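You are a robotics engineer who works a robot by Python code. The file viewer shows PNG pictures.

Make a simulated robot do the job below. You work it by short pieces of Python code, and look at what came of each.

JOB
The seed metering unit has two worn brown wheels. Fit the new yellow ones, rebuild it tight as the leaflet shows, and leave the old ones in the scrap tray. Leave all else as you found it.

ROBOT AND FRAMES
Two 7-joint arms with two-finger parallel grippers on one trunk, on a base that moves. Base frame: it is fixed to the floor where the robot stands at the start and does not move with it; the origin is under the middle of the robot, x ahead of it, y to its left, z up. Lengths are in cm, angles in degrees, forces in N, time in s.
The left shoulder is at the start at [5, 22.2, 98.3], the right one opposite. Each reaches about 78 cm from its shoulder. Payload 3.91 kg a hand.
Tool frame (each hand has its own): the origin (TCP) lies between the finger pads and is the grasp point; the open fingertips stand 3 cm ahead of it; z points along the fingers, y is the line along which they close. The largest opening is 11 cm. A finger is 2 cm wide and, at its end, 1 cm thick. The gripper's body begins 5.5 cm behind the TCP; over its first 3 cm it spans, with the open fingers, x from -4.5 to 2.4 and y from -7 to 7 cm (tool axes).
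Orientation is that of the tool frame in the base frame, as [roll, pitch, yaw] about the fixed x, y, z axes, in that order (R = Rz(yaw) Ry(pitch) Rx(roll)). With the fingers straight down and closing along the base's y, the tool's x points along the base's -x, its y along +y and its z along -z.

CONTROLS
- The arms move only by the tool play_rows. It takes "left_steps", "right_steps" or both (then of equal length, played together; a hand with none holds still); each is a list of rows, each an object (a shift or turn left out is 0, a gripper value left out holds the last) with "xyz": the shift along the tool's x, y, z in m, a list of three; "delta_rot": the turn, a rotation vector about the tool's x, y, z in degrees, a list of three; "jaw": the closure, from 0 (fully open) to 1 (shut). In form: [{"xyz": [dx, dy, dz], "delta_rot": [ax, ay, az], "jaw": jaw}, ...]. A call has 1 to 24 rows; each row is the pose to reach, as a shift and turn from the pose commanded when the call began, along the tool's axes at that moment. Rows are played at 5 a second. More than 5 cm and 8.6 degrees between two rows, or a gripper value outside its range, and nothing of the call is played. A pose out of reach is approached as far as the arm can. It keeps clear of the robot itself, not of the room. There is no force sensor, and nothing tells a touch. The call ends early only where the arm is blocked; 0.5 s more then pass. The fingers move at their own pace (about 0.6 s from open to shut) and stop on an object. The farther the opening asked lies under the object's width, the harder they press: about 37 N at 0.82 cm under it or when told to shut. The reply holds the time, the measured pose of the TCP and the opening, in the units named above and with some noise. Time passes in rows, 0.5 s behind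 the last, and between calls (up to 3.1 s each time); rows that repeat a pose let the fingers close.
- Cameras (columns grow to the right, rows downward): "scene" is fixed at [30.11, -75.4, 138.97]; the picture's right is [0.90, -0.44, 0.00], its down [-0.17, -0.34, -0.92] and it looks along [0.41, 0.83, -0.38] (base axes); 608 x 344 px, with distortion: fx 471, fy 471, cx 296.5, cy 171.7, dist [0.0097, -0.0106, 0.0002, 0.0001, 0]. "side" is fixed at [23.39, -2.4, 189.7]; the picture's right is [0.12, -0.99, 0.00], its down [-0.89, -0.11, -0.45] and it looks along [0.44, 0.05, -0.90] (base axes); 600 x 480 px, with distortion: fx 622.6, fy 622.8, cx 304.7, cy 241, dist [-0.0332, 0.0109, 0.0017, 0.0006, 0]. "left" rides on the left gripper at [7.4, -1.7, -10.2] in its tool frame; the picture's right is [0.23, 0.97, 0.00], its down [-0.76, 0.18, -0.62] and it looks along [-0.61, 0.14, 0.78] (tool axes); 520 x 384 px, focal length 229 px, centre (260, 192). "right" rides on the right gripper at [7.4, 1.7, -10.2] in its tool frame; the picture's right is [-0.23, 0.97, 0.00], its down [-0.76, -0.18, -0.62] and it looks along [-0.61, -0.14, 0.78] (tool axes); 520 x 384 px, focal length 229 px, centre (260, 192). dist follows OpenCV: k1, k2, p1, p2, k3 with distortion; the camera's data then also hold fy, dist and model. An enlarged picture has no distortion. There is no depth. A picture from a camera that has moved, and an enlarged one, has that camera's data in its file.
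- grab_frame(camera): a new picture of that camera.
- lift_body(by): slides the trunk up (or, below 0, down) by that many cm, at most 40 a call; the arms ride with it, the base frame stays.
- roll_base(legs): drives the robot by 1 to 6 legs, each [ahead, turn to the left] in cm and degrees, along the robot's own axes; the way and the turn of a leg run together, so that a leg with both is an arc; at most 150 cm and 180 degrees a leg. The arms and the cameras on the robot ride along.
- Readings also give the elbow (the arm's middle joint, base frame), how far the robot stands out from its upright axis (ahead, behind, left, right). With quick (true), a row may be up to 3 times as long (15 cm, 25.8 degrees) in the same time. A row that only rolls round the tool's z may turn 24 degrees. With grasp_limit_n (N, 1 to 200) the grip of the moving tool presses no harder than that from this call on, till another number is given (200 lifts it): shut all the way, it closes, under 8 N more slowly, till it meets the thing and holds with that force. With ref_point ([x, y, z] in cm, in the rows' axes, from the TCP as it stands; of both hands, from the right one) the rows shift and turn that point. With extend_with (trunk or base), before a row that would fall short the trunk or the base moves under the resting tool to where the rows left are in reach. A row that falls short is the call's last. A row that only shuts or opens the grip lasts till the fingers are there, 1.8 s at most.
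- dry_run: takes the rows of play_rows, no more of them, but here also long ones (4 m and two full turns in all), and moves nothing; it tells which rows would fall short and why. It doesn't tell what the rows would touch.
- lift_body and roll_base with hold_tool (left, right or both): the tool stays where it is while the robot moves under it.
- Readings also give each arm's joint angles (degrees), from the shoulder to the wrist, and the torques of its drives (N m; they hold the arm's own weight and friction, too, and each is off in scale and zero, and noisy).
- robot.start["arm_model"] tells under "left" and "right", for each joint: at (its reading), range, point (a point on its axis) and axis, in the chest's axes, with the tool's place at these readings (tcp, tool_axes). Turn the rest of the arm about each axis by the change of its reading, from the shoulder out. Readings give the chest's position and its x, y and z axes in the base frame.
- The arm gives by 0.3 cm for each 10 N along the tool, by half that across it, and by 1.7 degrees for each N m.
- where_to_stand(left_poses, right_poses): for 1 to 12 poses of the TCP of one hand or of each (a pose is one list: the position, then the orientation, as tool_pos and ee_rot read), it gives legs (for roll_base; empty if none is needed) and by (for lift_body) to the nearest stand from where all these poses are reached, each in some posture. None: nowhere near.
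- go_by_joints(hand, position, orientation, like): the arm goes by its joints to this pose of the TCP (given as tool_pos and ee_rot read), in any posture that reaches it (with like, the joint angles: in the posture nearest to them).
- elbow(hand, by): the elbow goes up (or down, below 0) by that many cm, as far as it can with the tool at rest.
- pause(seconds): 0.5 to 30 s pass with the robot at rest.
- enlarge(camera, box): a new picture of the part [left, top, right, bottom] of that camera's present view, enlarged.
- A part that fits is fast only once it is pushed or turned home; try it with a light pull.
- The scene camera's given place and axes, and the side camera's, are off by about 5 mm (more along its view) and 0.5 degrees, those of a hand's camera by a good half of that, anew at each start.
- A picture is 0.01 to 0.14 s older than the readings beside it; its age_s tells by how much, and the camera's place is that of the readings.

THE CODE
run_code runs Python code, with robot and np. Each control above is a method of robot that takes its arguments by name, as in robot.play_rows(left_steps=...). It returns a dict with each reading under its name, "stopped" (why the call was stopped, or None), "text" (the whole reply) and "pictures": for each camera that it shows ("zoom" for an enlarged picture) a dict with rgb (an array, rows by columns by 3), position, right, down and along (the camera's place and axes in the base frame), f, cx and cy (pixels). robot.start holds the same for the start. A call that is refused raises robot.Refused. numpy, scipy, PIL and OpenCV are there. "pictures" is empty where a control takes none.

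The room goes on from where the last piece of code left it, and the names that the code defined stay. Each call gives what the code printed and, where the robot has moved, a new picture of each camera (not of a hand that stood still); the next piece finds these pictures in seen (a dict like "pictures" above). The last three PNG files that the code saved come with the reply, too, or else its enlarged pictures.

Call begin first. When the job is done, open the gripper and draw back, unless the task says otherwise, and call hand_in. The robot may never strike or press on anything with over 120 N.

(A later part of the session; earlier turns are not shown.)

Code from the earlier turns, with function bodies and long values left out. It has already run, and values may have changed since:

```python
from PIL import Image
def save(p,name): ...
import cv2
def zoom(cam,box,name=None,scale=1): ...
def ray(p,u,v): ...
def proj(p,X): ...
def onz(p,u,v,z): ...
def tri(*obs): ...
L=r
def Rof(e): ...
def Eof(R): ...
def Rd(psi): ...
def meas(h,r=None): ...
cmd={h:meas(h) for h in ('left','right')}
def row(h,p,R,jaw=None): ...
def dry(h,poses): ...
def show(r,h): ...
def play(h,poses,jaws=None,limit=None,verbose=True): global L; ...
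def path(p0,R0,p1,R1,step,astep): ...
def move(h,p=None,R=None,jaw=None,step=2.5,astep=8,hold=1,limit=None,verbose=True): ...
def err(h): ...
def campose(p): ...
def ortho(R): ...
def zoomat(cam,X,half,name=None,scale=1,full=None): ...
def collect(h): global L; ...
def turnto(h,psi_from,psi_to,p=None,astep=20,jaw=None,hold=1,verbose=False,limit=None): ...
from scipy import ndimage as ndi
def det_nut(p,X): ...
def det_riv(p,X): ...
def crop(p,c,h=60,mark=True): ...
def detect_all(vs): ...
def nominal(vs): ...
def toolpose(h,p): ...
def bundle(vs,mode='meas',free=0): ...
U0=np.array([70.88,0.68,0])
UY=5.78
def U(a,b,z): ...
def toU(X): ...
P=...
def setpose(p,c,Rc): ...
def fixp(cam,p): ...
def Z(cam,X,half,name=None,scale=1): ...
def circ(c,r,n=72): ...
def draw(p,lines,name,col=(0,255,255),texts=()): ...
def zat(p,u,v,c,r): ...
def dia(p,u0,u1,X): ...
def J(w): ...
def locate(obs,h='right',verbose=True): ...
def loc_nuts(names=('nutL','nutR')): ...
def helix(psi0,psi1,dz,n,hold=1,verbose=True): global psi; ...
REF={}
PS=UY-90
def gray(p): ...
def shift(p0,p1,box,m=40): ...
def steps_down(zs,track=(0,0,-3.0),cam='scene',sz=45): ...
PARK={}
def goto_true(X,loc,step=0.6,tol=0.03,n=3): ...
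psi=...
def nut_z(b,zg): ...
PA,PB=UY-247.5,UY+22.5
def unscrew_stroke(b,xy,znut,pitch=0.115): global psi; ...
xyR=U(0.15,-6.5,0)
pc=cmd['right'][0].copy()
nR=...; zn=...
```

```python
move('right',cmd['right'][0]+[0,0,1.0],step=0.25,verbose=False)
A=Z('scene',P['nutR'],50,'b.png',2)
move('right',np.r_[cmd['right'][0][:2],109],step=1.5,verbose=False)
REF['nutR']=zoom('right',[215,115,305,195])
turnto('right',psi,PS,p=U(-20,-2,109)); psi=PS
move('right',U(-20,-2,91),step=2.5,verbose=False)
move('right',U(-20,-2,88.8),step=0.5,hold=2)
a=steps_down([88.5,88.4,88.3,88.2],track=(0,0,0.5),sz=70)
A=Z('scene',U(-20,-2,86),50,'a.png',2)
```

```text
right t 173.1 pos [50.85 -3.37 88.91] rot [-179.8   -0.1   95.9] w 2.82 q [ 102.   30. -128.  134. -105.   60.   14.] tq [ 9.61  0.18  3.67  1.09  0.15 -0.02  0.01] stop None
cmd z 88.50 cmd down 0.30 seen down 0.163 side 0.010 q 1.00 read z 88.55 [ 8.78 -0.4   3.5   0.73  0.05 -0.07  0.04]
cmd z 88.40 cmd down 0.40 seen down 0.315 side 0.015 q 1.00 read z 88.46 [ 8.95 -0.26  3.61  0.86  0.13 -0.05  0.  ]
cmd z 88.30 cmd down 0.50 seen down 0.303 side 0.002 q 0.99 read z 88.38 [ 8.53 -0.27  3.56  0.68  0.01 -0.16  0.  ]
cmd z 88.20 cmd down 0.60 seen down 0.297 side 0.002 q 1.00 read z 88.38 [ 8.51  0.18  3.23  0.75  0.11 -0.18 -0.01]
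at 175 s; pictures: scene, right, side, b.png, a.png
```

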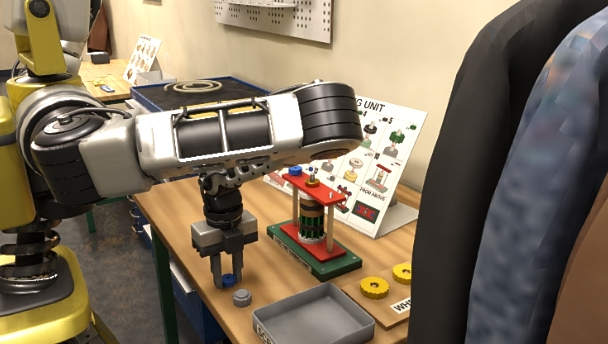

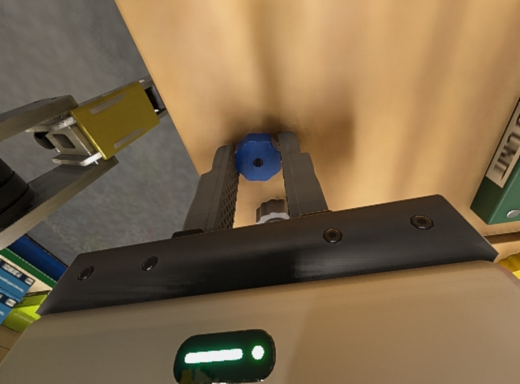

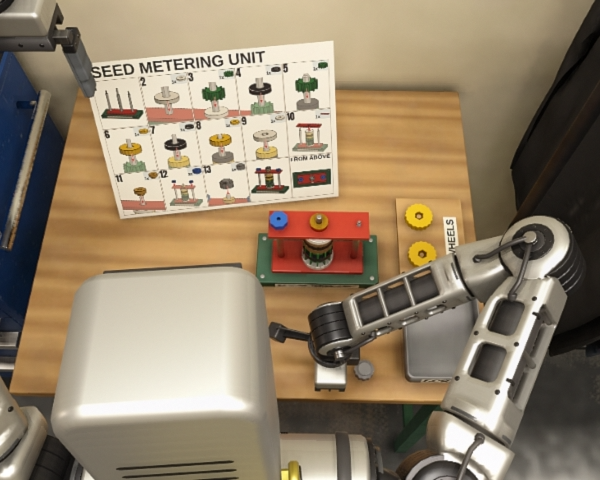

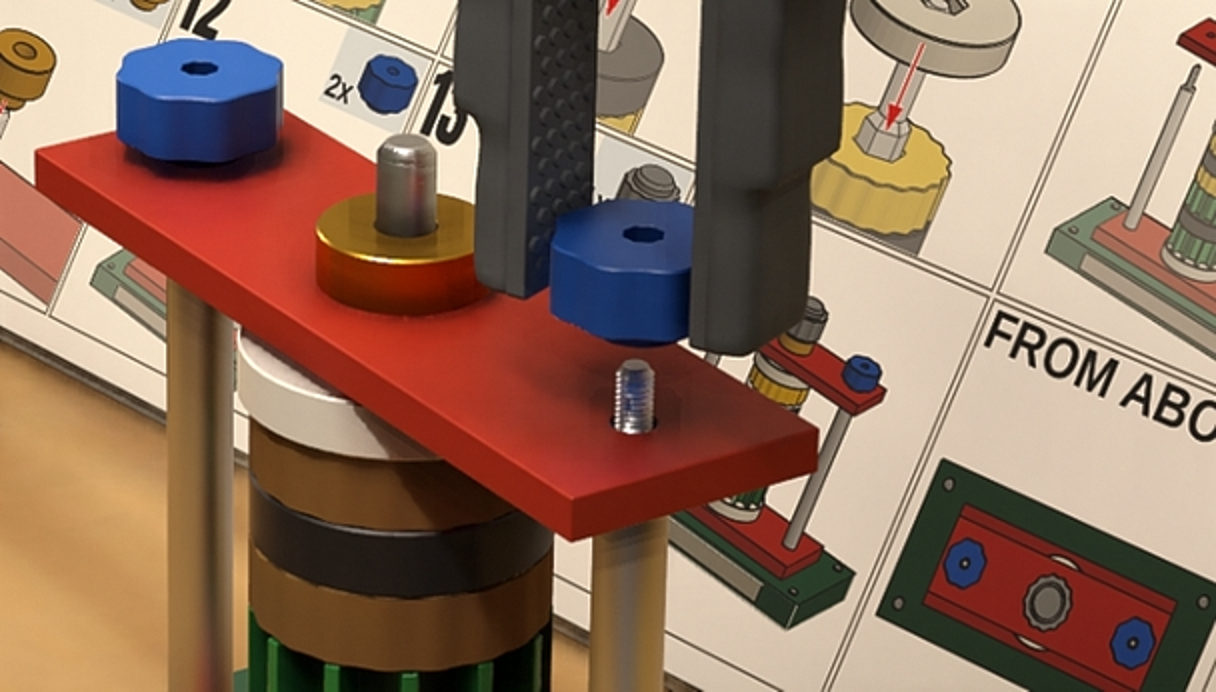

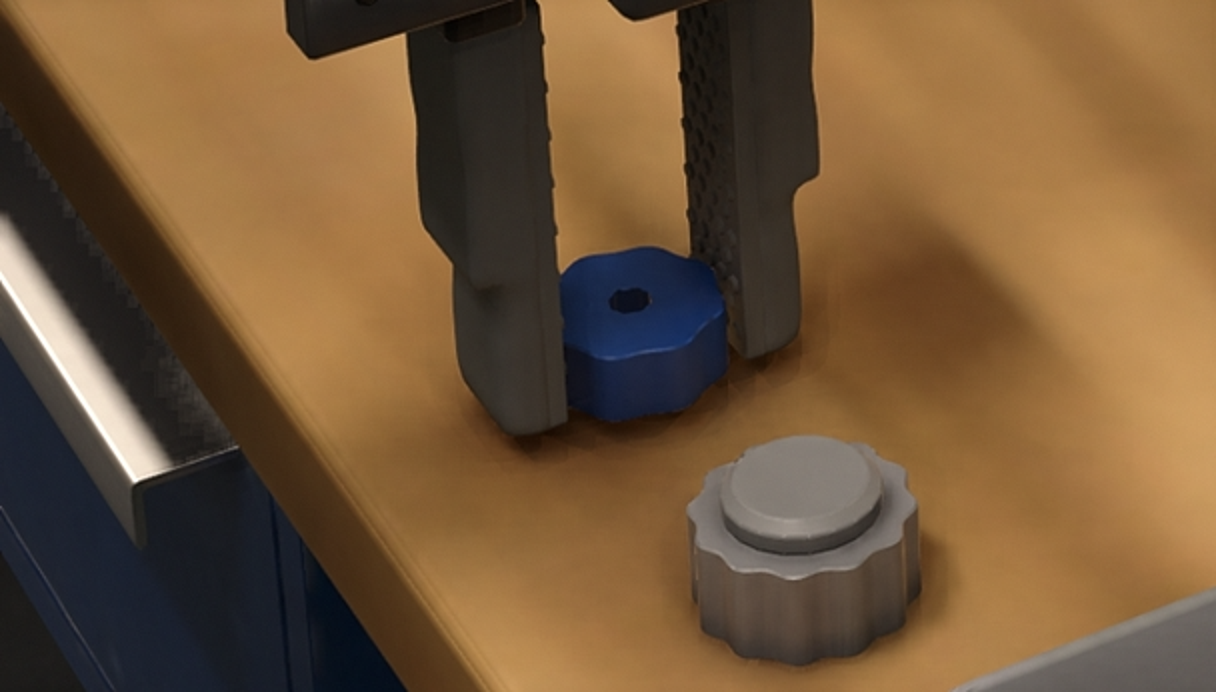

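```python
move('right',U(-20,-2,88.33),verbose=False)
PARK['nutR']=(cmd['right'][0].copy(),psi,meas('right')[0])
move('right',jaw=J(4.3),hold=3,verbose=False)
move('right',U(-20,-2,93),step=1.2,verbose=False)
B=Z('scene',U(-20,-2,86),50,'b.png',1.5)
move('right',U(-20,-2,109),step=3,verbose=False)
move('right',U(0.1,6.5,109),step=3,verbose=False)
turnto('right',psi,PA); psi=PA
move('right',U(0.1,6.5,106),step=1,hold=2); loc_nuts(('nutL',))
move('right',U(0.1,6.5,103.6),step=0.6,hold=2); p,R=loc_nuts(('nutL',))
B=Z('right',P['nutL'],70,'a.png',1.5); print(L['right_elbow'])
```

```text
right t 185.3 pos [ 70.18   7.07 105.94] rot [179.9   0.  -61.8] w 4.36 q [ 126.    6. -129.   82.  -46.   68.  121.] tq [12.86  1.69  3.53 -3.53  0.14  0.04 -0.03] stop None
true U [-0.057, 6.373, 105.97] true-cmd [-0.143, -0.142, -0.03] rot [-0.    0.07 -0.05] res [0.0, -0.0]
right t 186.6 pos [ 70.24   7.09 103.68] rot [179.9   0.  -61.7] w 4.36 q [ 122.    8. -128.   83.  -51.   67.  124.] tq [13.37  1.76  4.01 -2.93  0.17  0.01  0.05] stop None
true U [-0.083, 6.362, 103.623] true-cmd [-0.168, -0.155, 0.023] rot [-0.02  0.11  0.01] res [0.0, -0.0]
[56.0, -16.01, 132.73]
at 187 s; pictures: scene, right, side, b.png, a.png
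```

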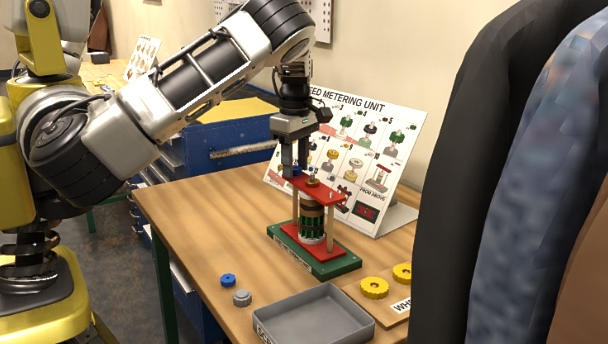

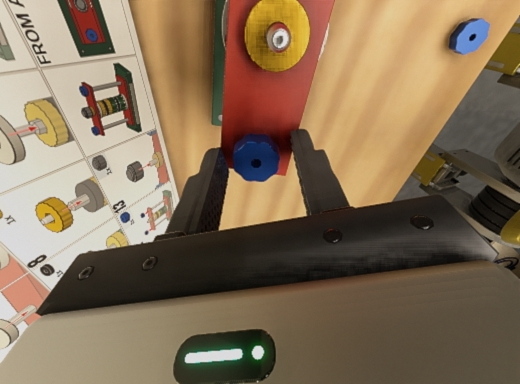

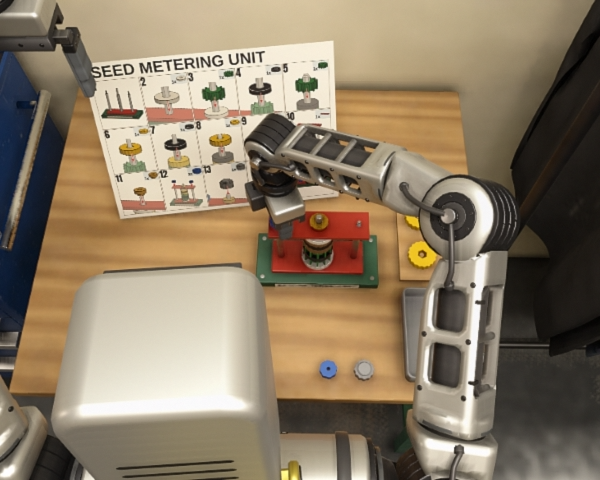

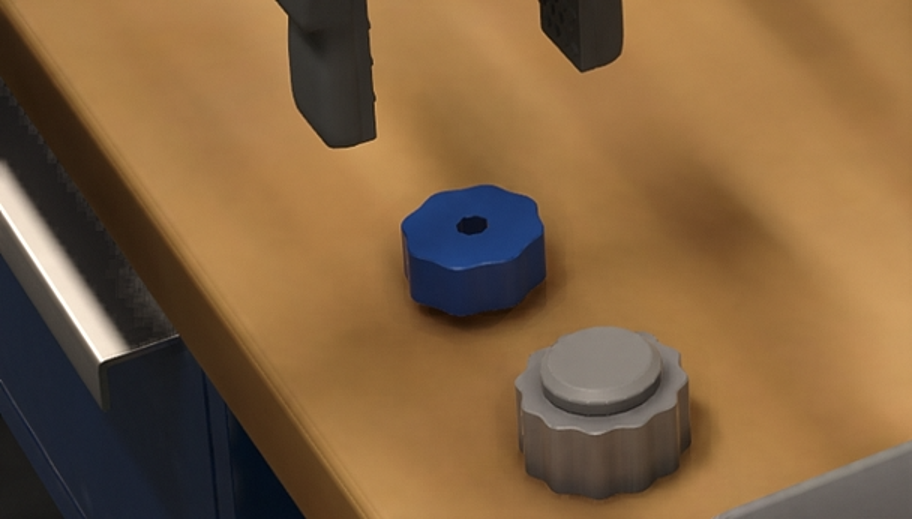

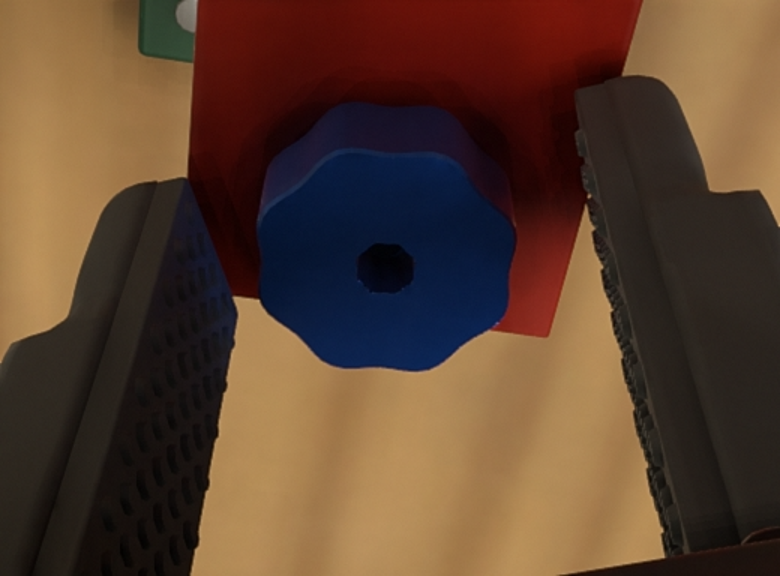

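```python
def nut_z(b,zg):
    X=U(0,b,zg); z=Z('scene',X,50); uv=proj(z,X); h=60
    u0,v0=int(uv[0])-h,int(uv[1])-h
    q=dict(z); q['rgb']=z['rgb'][v0:v0+2*h,u0:u0+2*h]; q['cx']=z['cx']-u0; q['cy']=z['cy']-v0
    im=q['rgb'].astype(float); bl=im[...,2]
    uv=proj(q,X); yy,xx=np.mgrid[:2*h,:2*h]
    near=(abs(xx-uv[0])<16)&(abs(yy-uv[1])<13)
    ref=np.percentile(bl[near],70)
    dark=(bl<0.62*ref)&(bl>im[...,0]*1.1)
    lab,n=ndi.label(dark); best=None
    for k in range(1,n+1):
        ys,xs=np.nonzero(lab==k)
        if 40<len(xs)<260 and np.ptp(xs)<27 and np.ptp(ys)<14 and abs(xs.mean()-uv[0])<10 and abs(ys.mean()-uv[1])<22: best=np.array([xs.mean(),ys.mean()])
    if best is None: return (np.nan,np.nan)
    k=proj(q,X+[0,0,1])-proj(q,X); d=best-uv
    return round(float(zg+d@k/(k@k)),3), round(float(np.cross(k,d)/(k@k)),3)
xyL=U(0.17,6.59,0)
move('right',np.r_[xyL[:2],103.59],verbose=False); loc_nuts(('nutL',))
move('right',jaw=J(3.3),hold=0,verbose=False)
move('right',jaw=1,hold=4)
helix(psi,psi+10,0,4); helix(psi,psi+10,0,4)
helix(psi,PB,0.1,16)
zn=nut_z(6.5,101.85); print(zn); zn=zn[0]; nL=1
for i in range(5):
    a,c=unscrew_stroke(6.5,xyL,zn,pitch=0.1); nL+=1
    if not (c-a<0.08): print('free?'); break
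    move('right',cmd['right'][0]-[0,0,0.22],hold=0,verbose=False); zn=a
print(nL)
A=Z('scene',P['nutL'],50,'a.png',2)
```

```text
true U [-0.07, 6.427, 103.635] true-cmd [-0.222, -0.186, 0.045] rot [0.01 0.05 0.02] res [0.0, 0.0]
right t 189.1 pos [ 70.39   7.09 103.66] rot [-180.     0.1  -61.8] w 2.81 q [ 122.    7. -128.   83.  -51.   67.  124.] tq [12.34  1.86  3.59 -2.52  0.43  0.48 -0.01] stop None
right t 190.3 pos [ 70.38   7.09 103.66] rot [179.9  -0.1 -51.9] w 2.81 q [ 121.    8. -126.   82.  -53.   68.  115.] tq [12.43  2.04  4.31 -2.86  0.   -0.14 -0.15] stop None
right t 191.4 pos [ 70.39   7.09 103.66] rot [180.   0. -42.] w 2.81 q [ 120.    9. -124.   82.  -54.   69.  105.] tq [11.96  1.65  3.6  -2.27  0.01 -0.16 -0.06] stop None
right t 195.0 pos [ 70.38   7.23 103.6 ] rot [ 180.     0.1 -151.6] w 2.81 q [ 102.   15.  -99.   82.  -78.   86. -137.] tq [13.3   1.04  5.5  -1.18  0.05 -0.07 -0.01] stop None
(101.832, -0.004)
w 2.81 nut z (101.903, 0.005) pulled (101.906, -0.012) err [-0.15  0.05 -0.24] [13.81  0.73  6.06 -0.66  0.46  0.5  -0.06]
w 2.82 nut z (101.983, 0.002) pulled (101.98, 0.009) err [ 0.02  0.05 -0.23] [12.57  0.24  5.89 -0.07  0.63 -0.07 -0.08]
w 2.83 nut z (102.058, 0.004) pulled (102.058, -0.0) err [-0.01 -0.05 -0.26] [14.03  0.54  6.3  -1.55  0.16  0.09 -0.05]
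w 2.83 nut z (102.127, 0.002) pulled (102.131, -0.005) err [-0.14 -0.06 -0.19] [13.79 -0.55  6.13 -0.84  0.69  0.04 -0.05]
w 2.84 nut z (102.313, -0.038) pulled (102.459, -0.014) err [-0.1  -0.07 -0.03] [13.13  0.72  5.37 -0.87  0.07 -0.11 -0.02]
free?
6
at 246 s; pictures: scene, right, side, a.png
```

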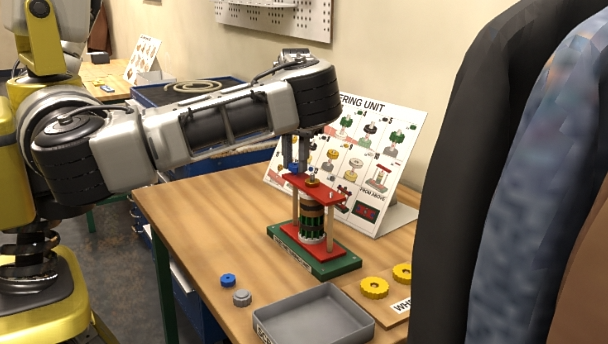

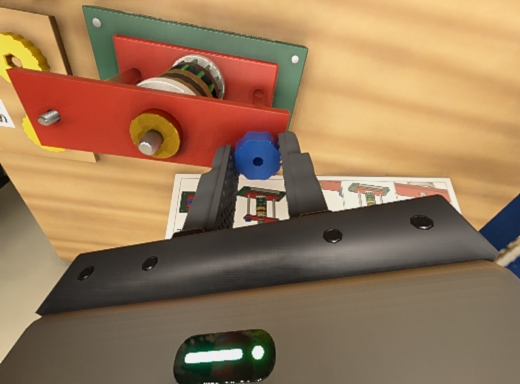

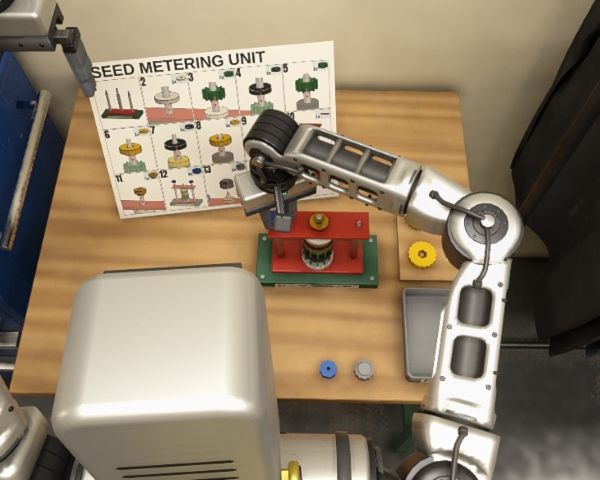

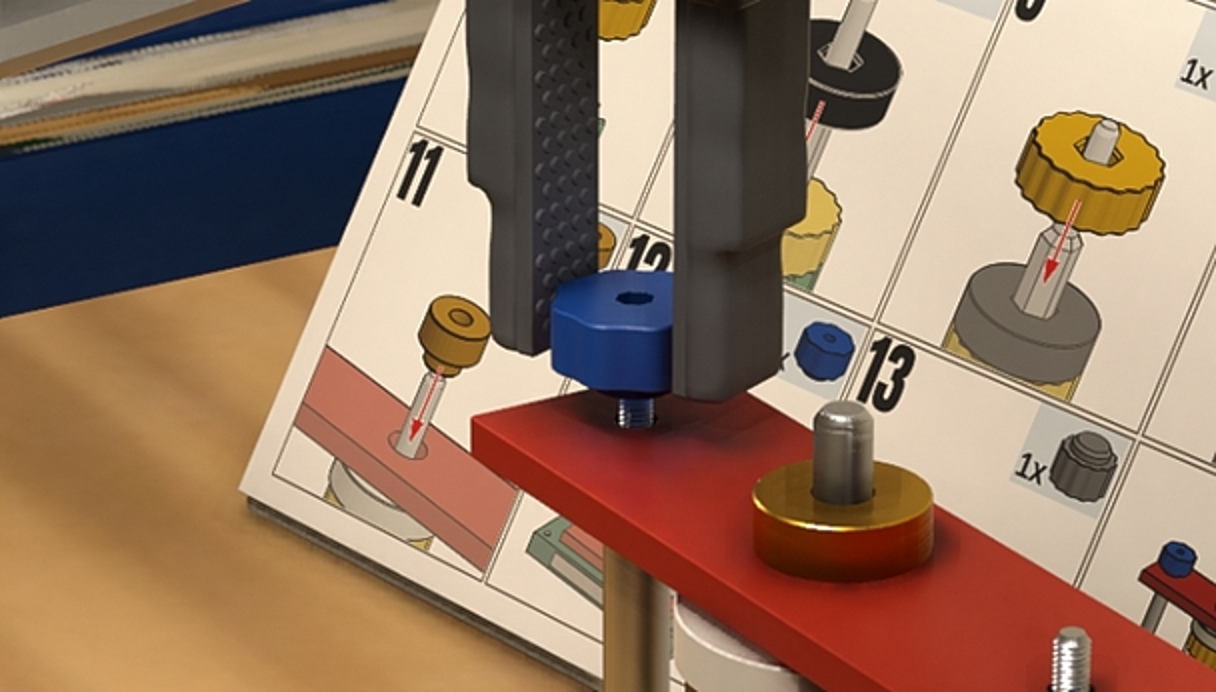

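```python
move('right',cmd['right'][0]+[0,0,1.0],step=0.25,verbose=False)
move('right',np.r_[cmd['right'][0][:2],109],step=1.5,verbose=False)
REF['nutL']=zoom('right',[215,115,305,195])
turnto('right',psi,PS,p=U(-20,4,109)); psi=PS
move('right',U(-20,4,91),step=2.5,verbose=False)
move('right',U(-20,4,88.8),step=0.5,hold=2)
a=steps_down([88.5,88.4,88.3,88.2],track=(0,0,0.5),sz=70)
A=Z('scene',U(-20,4,86),50,'a.png',1.5)
```

```text
right t 255.3 pos [50.39  2.68 88.95] rot [-180.     0.1   95.9] w 2.84 q [ 104.   15. -126.  128.  -99.   56.   20.] tq [ 9.37  0.52  3.75  0.11  0.07 -0.05  0.01] stop None
cmd z 88.50 cmd down 0.30 seen down 0.305 side -0.005 q 0.99 read z 88.59 [ 9.46  0.26  3.7   0.23  0.05 -0.08  0.04]
cmd z 88.40 cmd down 0.40 seen down 0.393 side -0.005 q 1.00 read z 88.49 [10.08  0.25  3.82  0.43  0.14 -0.02  0.04]
cmd z 88.30 cmd down 0.50 seen down 0.476 side 0.011 q 1.00 read z 88.49 [ 9.63  0.42  3.85  0.29  0.09 -0.06  0.  ]
cmd z 88.20 cmd down 0.60 seen down 0.446 side -0.040 q 0.99 read z 88.49 [ 8.86  0.05  3.    0.14 -0.07 -0.11  0.04]
at 258 s; pictures: scene, right, side, a.png
```

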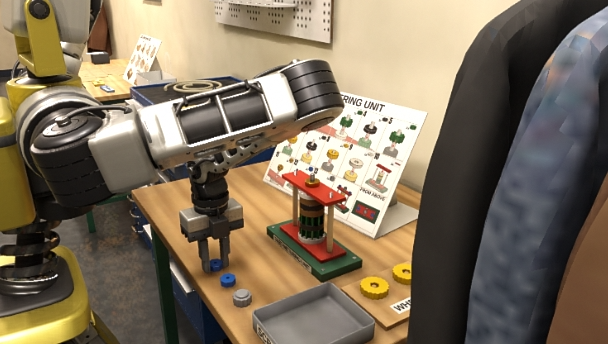

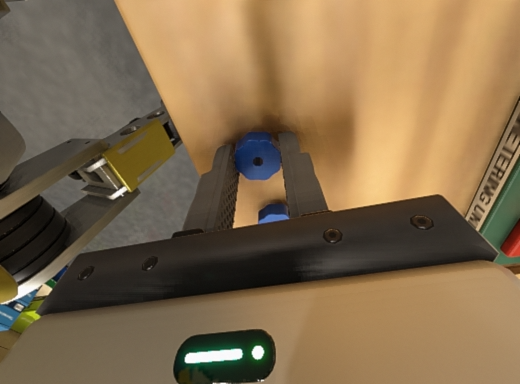

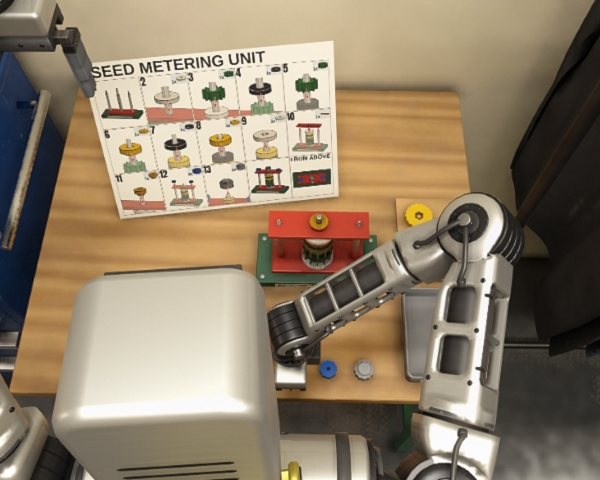

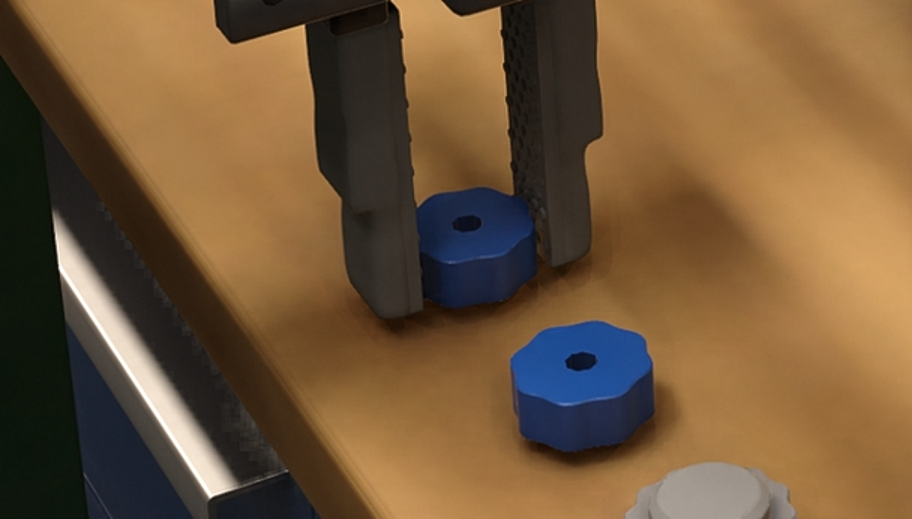

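```python
move('right',U(-20,4,88.3),verbose=False)
PARK['nutL']=(cmd['right'][0].copy(),psi,meas('right')[0])
move('right',jaw=J(4.5),hold=3,verbose=False)
move('right',U(-20,4,93),step=1.2,verbose=False)
move('right',U(-20,4,109),step=3,verbose=False)
move('right',U(0.15,0.05,109),step=3,verbose=False)
move('right',U(0.15,0.05,106.5),step=1,hold=2)
B=fixp('right',zoom('right',[150,0,370,220],'a.png',2.5))
A=Z('scene',U(0,0,101),50,'b.png',2.5)
S=Z('side',U(0,0,101),60,'c.png',2)
```

```text
right t 265.4 pos [ 70.94   0.71 106.7 ] rot [-179.9    0.1   95.9] w 4.52 q [ 114.   24. -109.   88.  -68.   82.  -32.] tq [12.66  0.7   5.19 -1.94  0.18  0.   -0.01] stop None
at 265 s; pictures: scene, right, side, a.png, b.png, c.png
```

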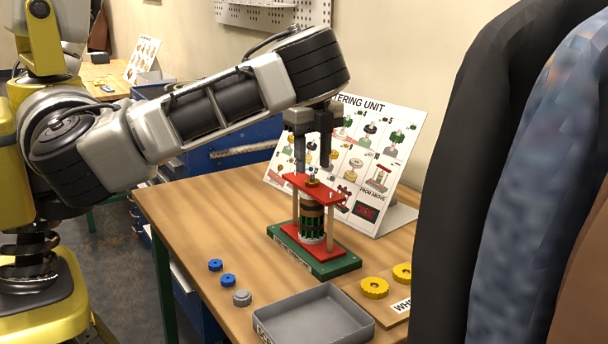

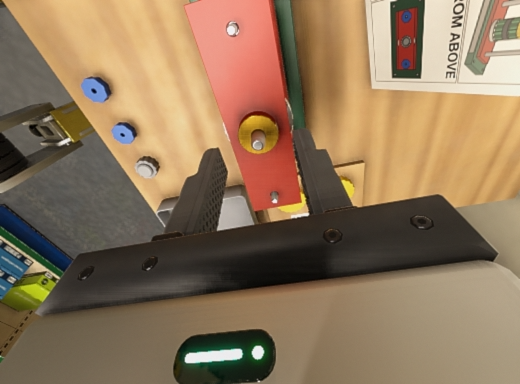

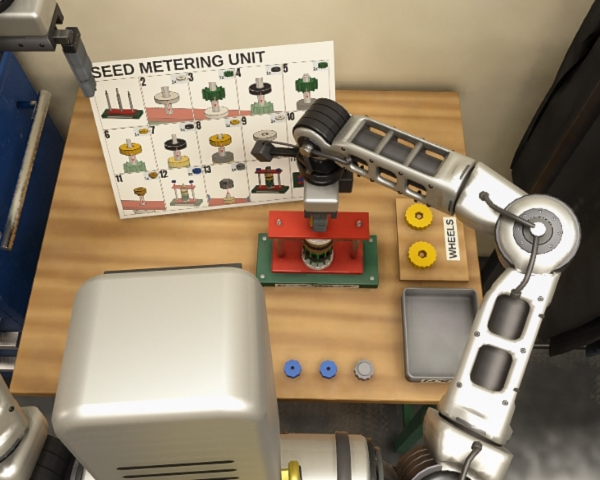

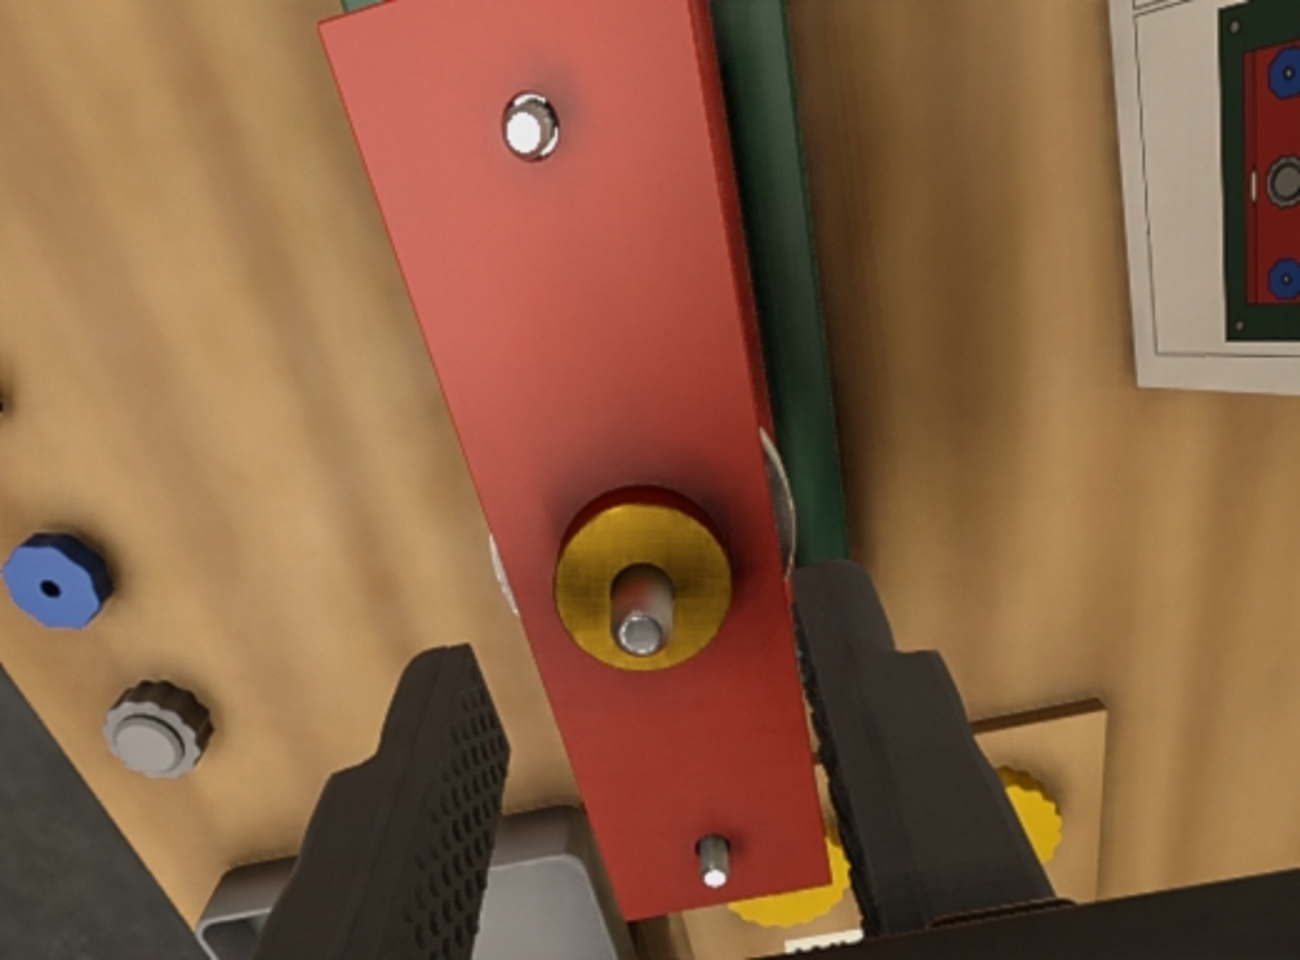

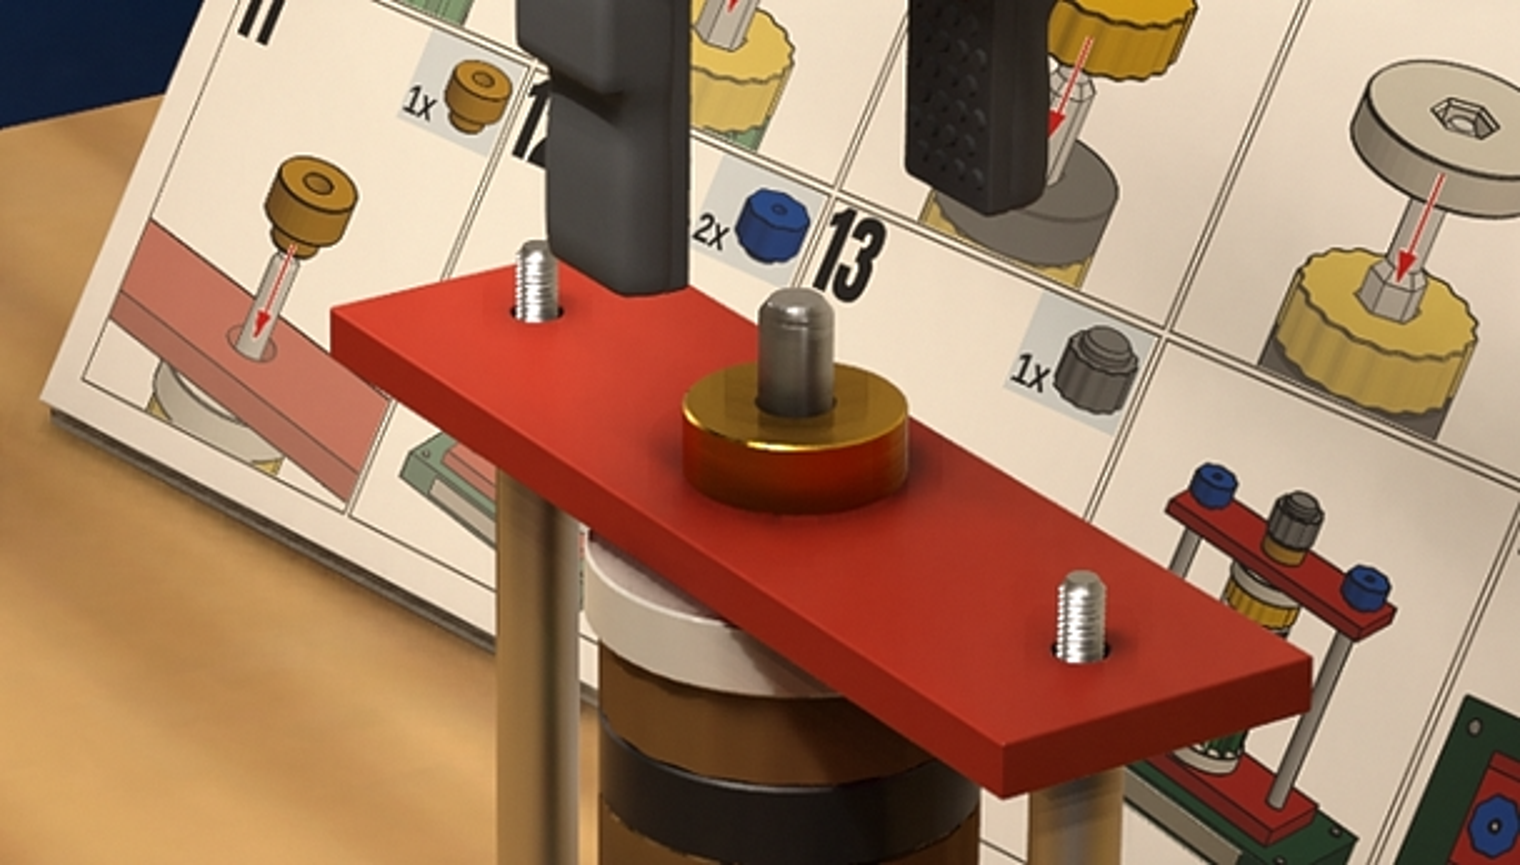

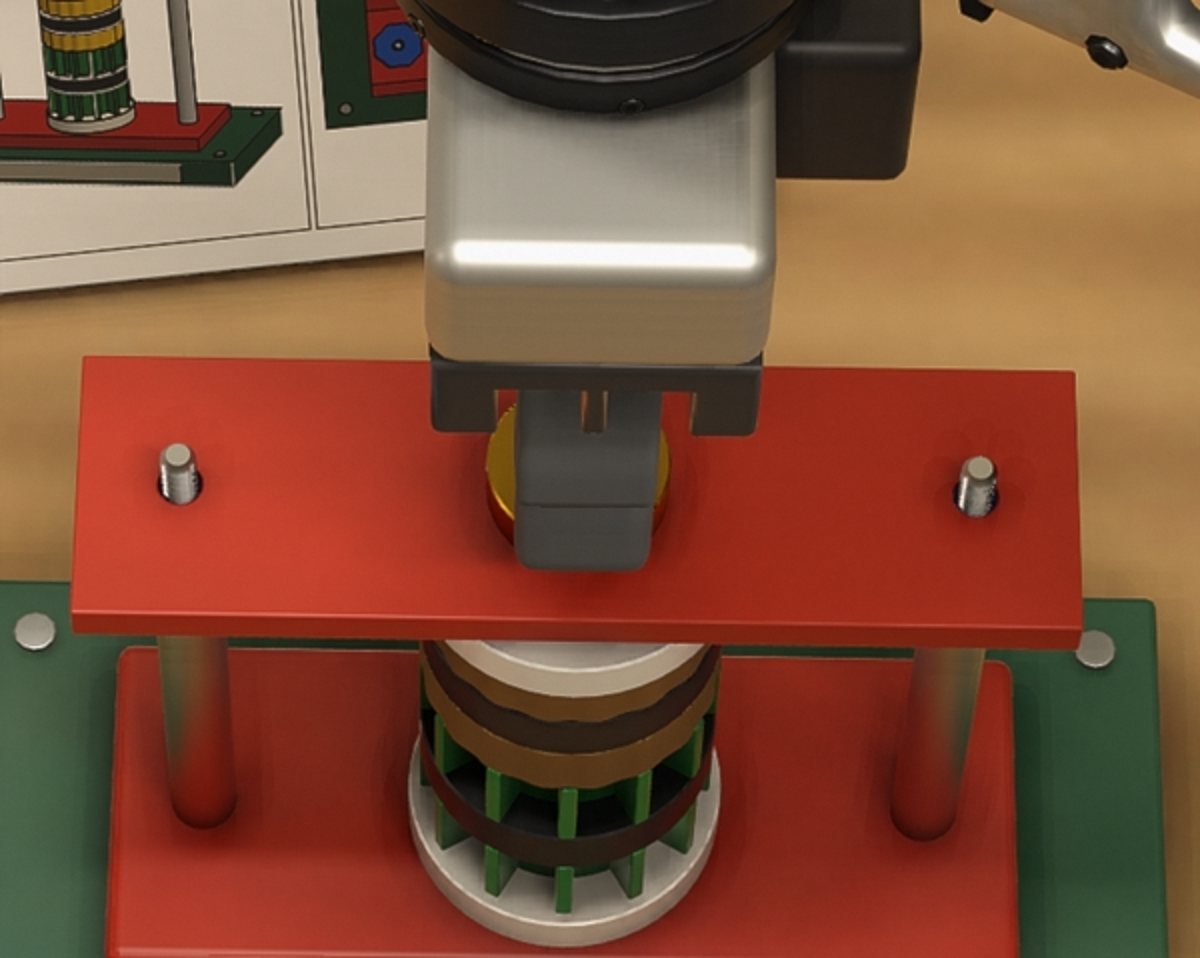

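```python
for n,a,b in [('L',(178,455),(536,246)),('R',(980,468),(1081,578))]:
    X,e=tri((S,*a),(A,*b)); print(n,toU(X),e)
def axis_z(p,u,v,c):
    o,d=ray(p,u,v); t=(np.array(c)[:2]-o[:2])@d[:2]/(d[:2]@d[:2]); return toU(o+t*d)
print('shaft top',axis_z(A,796,297,U0),'bush top',axis_z(A,796,405,U0))
def samp(img,uv):
    return np.stack([ndi.map_coordinates(img[...,k],[uv[...,1],uv[...,0]],order=1,mode='nearest') for k in range(3)],-1)
def fitcirc(p,X,rs,search=0.25,arc=(0,360),eps=0.02,Rax=np.eye(3),n=60,zs=(0,)):
    """best centre/radius of a circle in the plane through X; score= robust radial colour step"""
    img=cv2.GaussianBlur(p['rgb'].astype(np.float32),(0,0),0.8)
    a=np.radians(np.linspace(arc[0],arc[1],n,endpoint=False)); D=np.stack([np.cos(a),np.sin(a),0*a],1)@Rax.T
    def score(C,r):
        o=samp(img,proj(p,C[:,None,:]+D[None]*(r+eps))); i=samp(img,proj(p,C[:,None,:]+D[None]*(r-eps)))
        return np.sqrt(np.linalg.norm(o-i,axis=-1)).mean(1)
    best=(-1,None,None); X=np.array(X,float)
    g=np.arange(-search,search+1e-9,0.02); G=np.stack(list(np.meshgrid(g,g))+[np.zeros((len(g),len(g)))],-1).reshape(-1,3)@Rax.T
    for r in np.atleast_1d(rs):
        s=score(X+G,r); k=np.argmax(s)
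        if s[k]>best[0]: best=(s[k],X+G[k],r)
    g=np.arange(-0.02,0.0201,0.004); G=np.stack(list(np.meshgrid(g,g))+[np.zeros((len(g),len(g)))],-1).reshape(-1,3)@Rax.T
    C0=best[1]; r0=best[2]
    for r in (r0+np.arange(-0.012,0.0121,0.004) if len(np.atleast_1d(rs))>1 else [r0]):
        s=score(C0+G,r); k=np.argmax(s)
        if s[k]>best[0]: best=(s[k],C0+G[k],r)
    return best[1],best[2],best[0]
def tile(p,lines,X,h=130,sc=2):
    im=cv2.resize(p['rgb'],None,fx=sc,fy=sc,interpolation=cv2.INTER_CUBIC)
    for l in lines:
        uv=(proj(p,np.array(l))+.5)*sc-.5
        for q in uv[::2]: cv2.circle(im,tuple(np.round(q*16).astype(int).tolist()),12,(0,255,255),-1,cv2.LINE_AA,4)
    return crop({'rgb':im},(proj(p,X)+.5)*sc-.5,h,False)
P['studL']=U(0,6.5,101.17);P['studR']=U(0,-6.5,101.17);P['shaft']=U(0,0,102.72)
T=[]
for f,rs in [('studL',np.arange(.16,.24,.02)),('studR',np.arange(.16,.24,.02)),('shaft',np.arange(.26,.42,.02))]:
    z=Z('right',P[f],44); c,r,s=fitcirc(z,P[f],rs); print(f,toU(c),r,s); T.append(tile(z,[circ(c,r)],c))
Image.fromarray(np.hstack(T)).save('a.png')
```

```text
L [ -0.     6.49 101.17] [0.01, 0.01]
R [  0.    -6.5  101.16] [0.01, 0.01]
shaft top [  0.    -0.   102.68] bush top [  0.02  -0.01 101.13]
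studL [  0.02   6.55 101.17] 0.204 15.257833
studR [  0.05  -6.54 101.17] 0.208 14.517825
shaft [  0.06   0.02 102.72] 0.3360000000000001 9.678516
at 265 s; pictures: a.png
```

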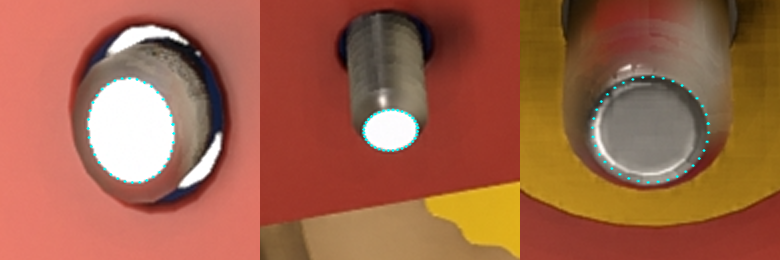

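```python
P['shaft']=U(0,0,102.68)
def loc_studs(names=('studL','studR'),verbose=True,minscore=9):
    obs=[]; full=robot.grab_frame(camera='right')['pictures']['right']
    for f in names:
        z=zoomat('right',P[f],44,full=full)
        if z is None: continue
        zz=fixp('right',z); u,v=proj(zz,P[f])
        if not (30<u<490 and 30<v<354): continue
        c,r,s=fitcirc(zz,P[f],0.205,search=0.4)
        if s>minscore: obs.append((z,proj(zz,c),P[f]))
        elif verbose: print('weak',f,s)
    return locate(obs,verbose=verbose)
def psi_of(R): return np.degrees(np.arctan2(-R[1,0],-R[0,0]))
loc_studs()
move('right',U(0.15,0.05,103.7),step=0.6,hold=2,verbose=False)
p,R=goto_true(U(0,0,103.35),loc_studs,tol=0.05)
move('right',jaw=J(3.5),hold=0,verbose=False)
move('right',jaw=1,hold=5,limit=25); p,R=loc_studs(); GZ={'bush':p[2]}
a=steps_down(cmd['right'][0][2]+np.array([0.2,0.4,0.8]),track=(0,0,1.5),sz=40); p,R=loc_studs()
A=Z('scene',U(0,0,101),50,'a.png',2)
```

```text
true U [0.015, -0.002, 106.635] true-cmd [-0.129, -0.065, 0.135] rot [-0.1   0.13  0.11] res [0.002, 0.001, -0.002, -0.001]
weak studR 4.327718
true U [-0.032, -0.05, 103.817] true-cmd [-0.171, -0.118, 0.117] rot [-0.09  0.17  0.11] res [-0.0, 0.0]
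weak studR 1.082975
true U [0.014, 0.032, 103.303] true-cmd [-0.16, -0.084, 0.071] rot [-0.01  0.13  0.13] res [0.0, 0.0]
weak studR 1.032462
true U [-0.006, 0.045, 103.299] true-cmd [-0.171, -0.04, 0.02] rot [-0.02  0.19  0.14] res [0.0, 0.0]
right t 271.2 pos [ 70.89   0.76 103.4 ] rot [-179.9    0.    95.9] w 2.93 q [ 110.   25. -111.   90.  -71.   79.  -31.] tq [12.91  0.28  5.14 -1.75  0.17 -0.04  0.01] stop None
weak studR 1.0346396
true U [-0.038, -0.038, 103.382] true-cmd [-0.205, -0.082, 0.052] rot [-0.04  0.12  0.1 ] res [0.0, 0.0]
cmd z 103.53 cmd down -0.20 seen down -0.004 side 0.000 q 0.91 read z 103.41 [13.38  0.57  5.33 -1.99  0.2   0.   -0.01]
cmd z 103.73 cmd down -0.40 seen down -0.007 side -0.016 q 0.86 read z 103.68 [13.37  0.68  5.39 -2.31  0.03  0.09 -0.03]
cmd z 104.13 cmd down -0.80 seen down -0.012 side -0.024 q 0.81 read z 104.07 [13.61  0.27  5.4  -2.14  0.1   0.02 -0.01]
weak studR 7.0222826
true U [0.041, -0.069, 104.103] true-cmd [-0.123, -0.105, -0.028] rot [-0.04  0.22  0.12] res [0.0, 0.0]
at 274 s; pictures: scene, right, side, a.png
```

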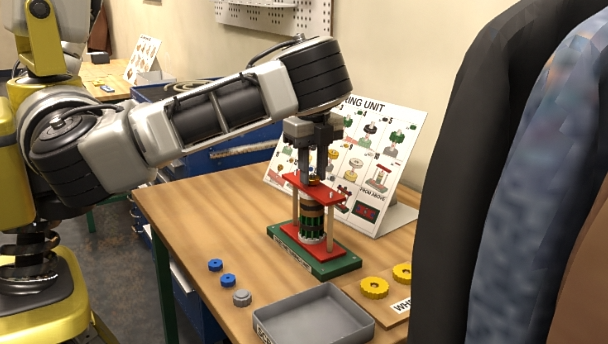

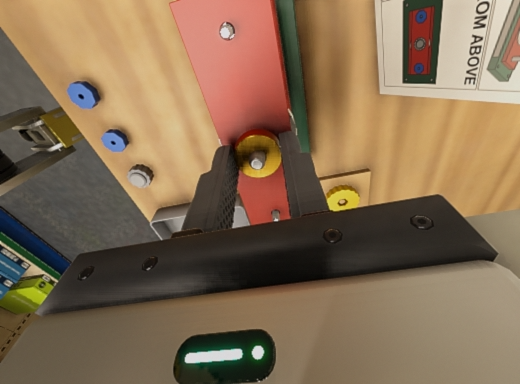

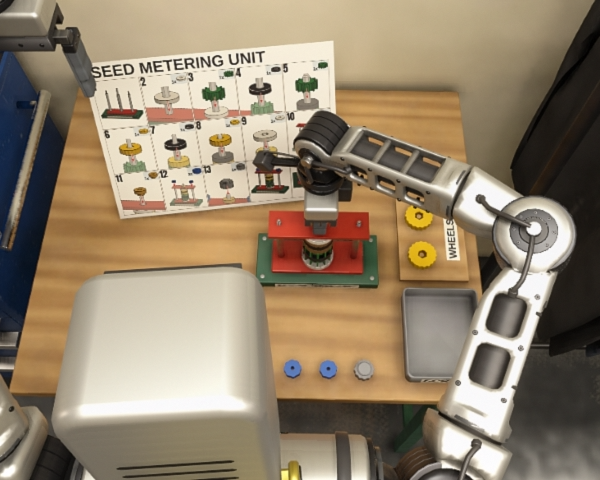

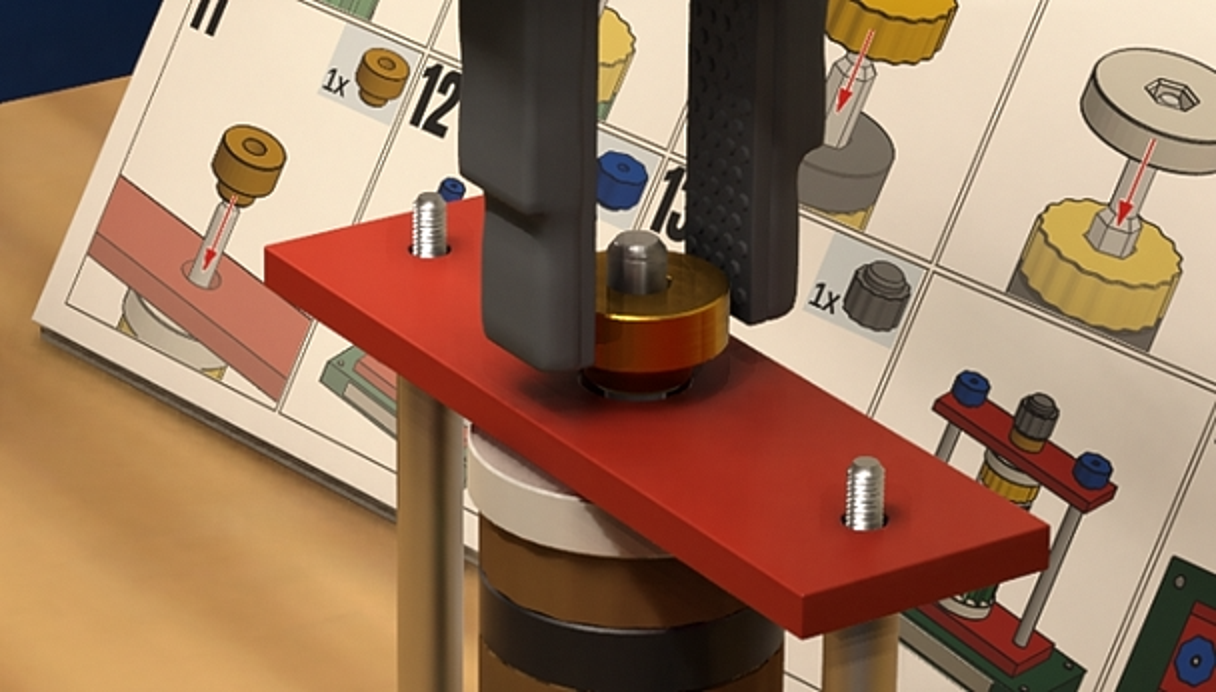

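```python
move('right',cmd['right'][0]+[0,0,3.0],step=0.35,verbose=False)
A=Z('scene',U(0,0,102),50,'b.png',2)
REF['bush']=zoom('right',[215,115,305,195])
move('right',U(0.15,0.05,110),step=1.5,verbose=False)
move('right',U(-20,10,110),step=2.5,verbose=False)
move('right',U(-20,10,91.5),step=2.5,verbose=False)
move('right',U(-20,10,89.3),step=0.5,hold=2)
a=steps_down([89.0,88.85,88.75,88.65,88.55],track=(0,0,0.5),sz=70)
A=Z('scene',U(-20,10,86),50,'a.png',1.5)
```

```text
right t 282.5 pos [49.84  8.61 89.44] rot [-179.9    0.    95.9] w 2.93 q [ 107.    2. -124.  119.  -90.   53.   22.] tq [10.31  1.92  4.19 -0.19  0.16 -0.03 -0.01] stop None
cmd z 89.00 cmd down 0.30 seen down 0.255 side 0.092 q 0.99 read z 89.20 [ 9.75  1.4   4.1  -0.41  0.14 -0.05 -0.02]
cmd z 88.85 cmd down 0.45 seen down 0.426 side 0.096 q 0.99 read z 88.97 [ 9.53  1.09  4.01 -0.49  0.05 -0.09  0.05]
cmd z 88.75 cmd down 0.55 seen down 0.519 side 0.097 q 0.99 read z 88.92 [ 9.12  1.11  3.74 -0.4   0.09 -0.12  0.  ]
cmd z 88.65 cmd down 0.65 seen down 0.519 side 0.092 q 1.00 read z 88.92 [ 9.02  1.94  3.05 -0.83  0.04  0.11 -0.04]
cmd z 88.55 cmd down 0.75 seen down 0.517 side 0.079 q 1.00 read z 88.92 [ 8.52  1.28  2.98 -0.36  0.13 -0.15 -0.02]
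at 285 s; pictures: scene, right, side, b.png, a.png
```

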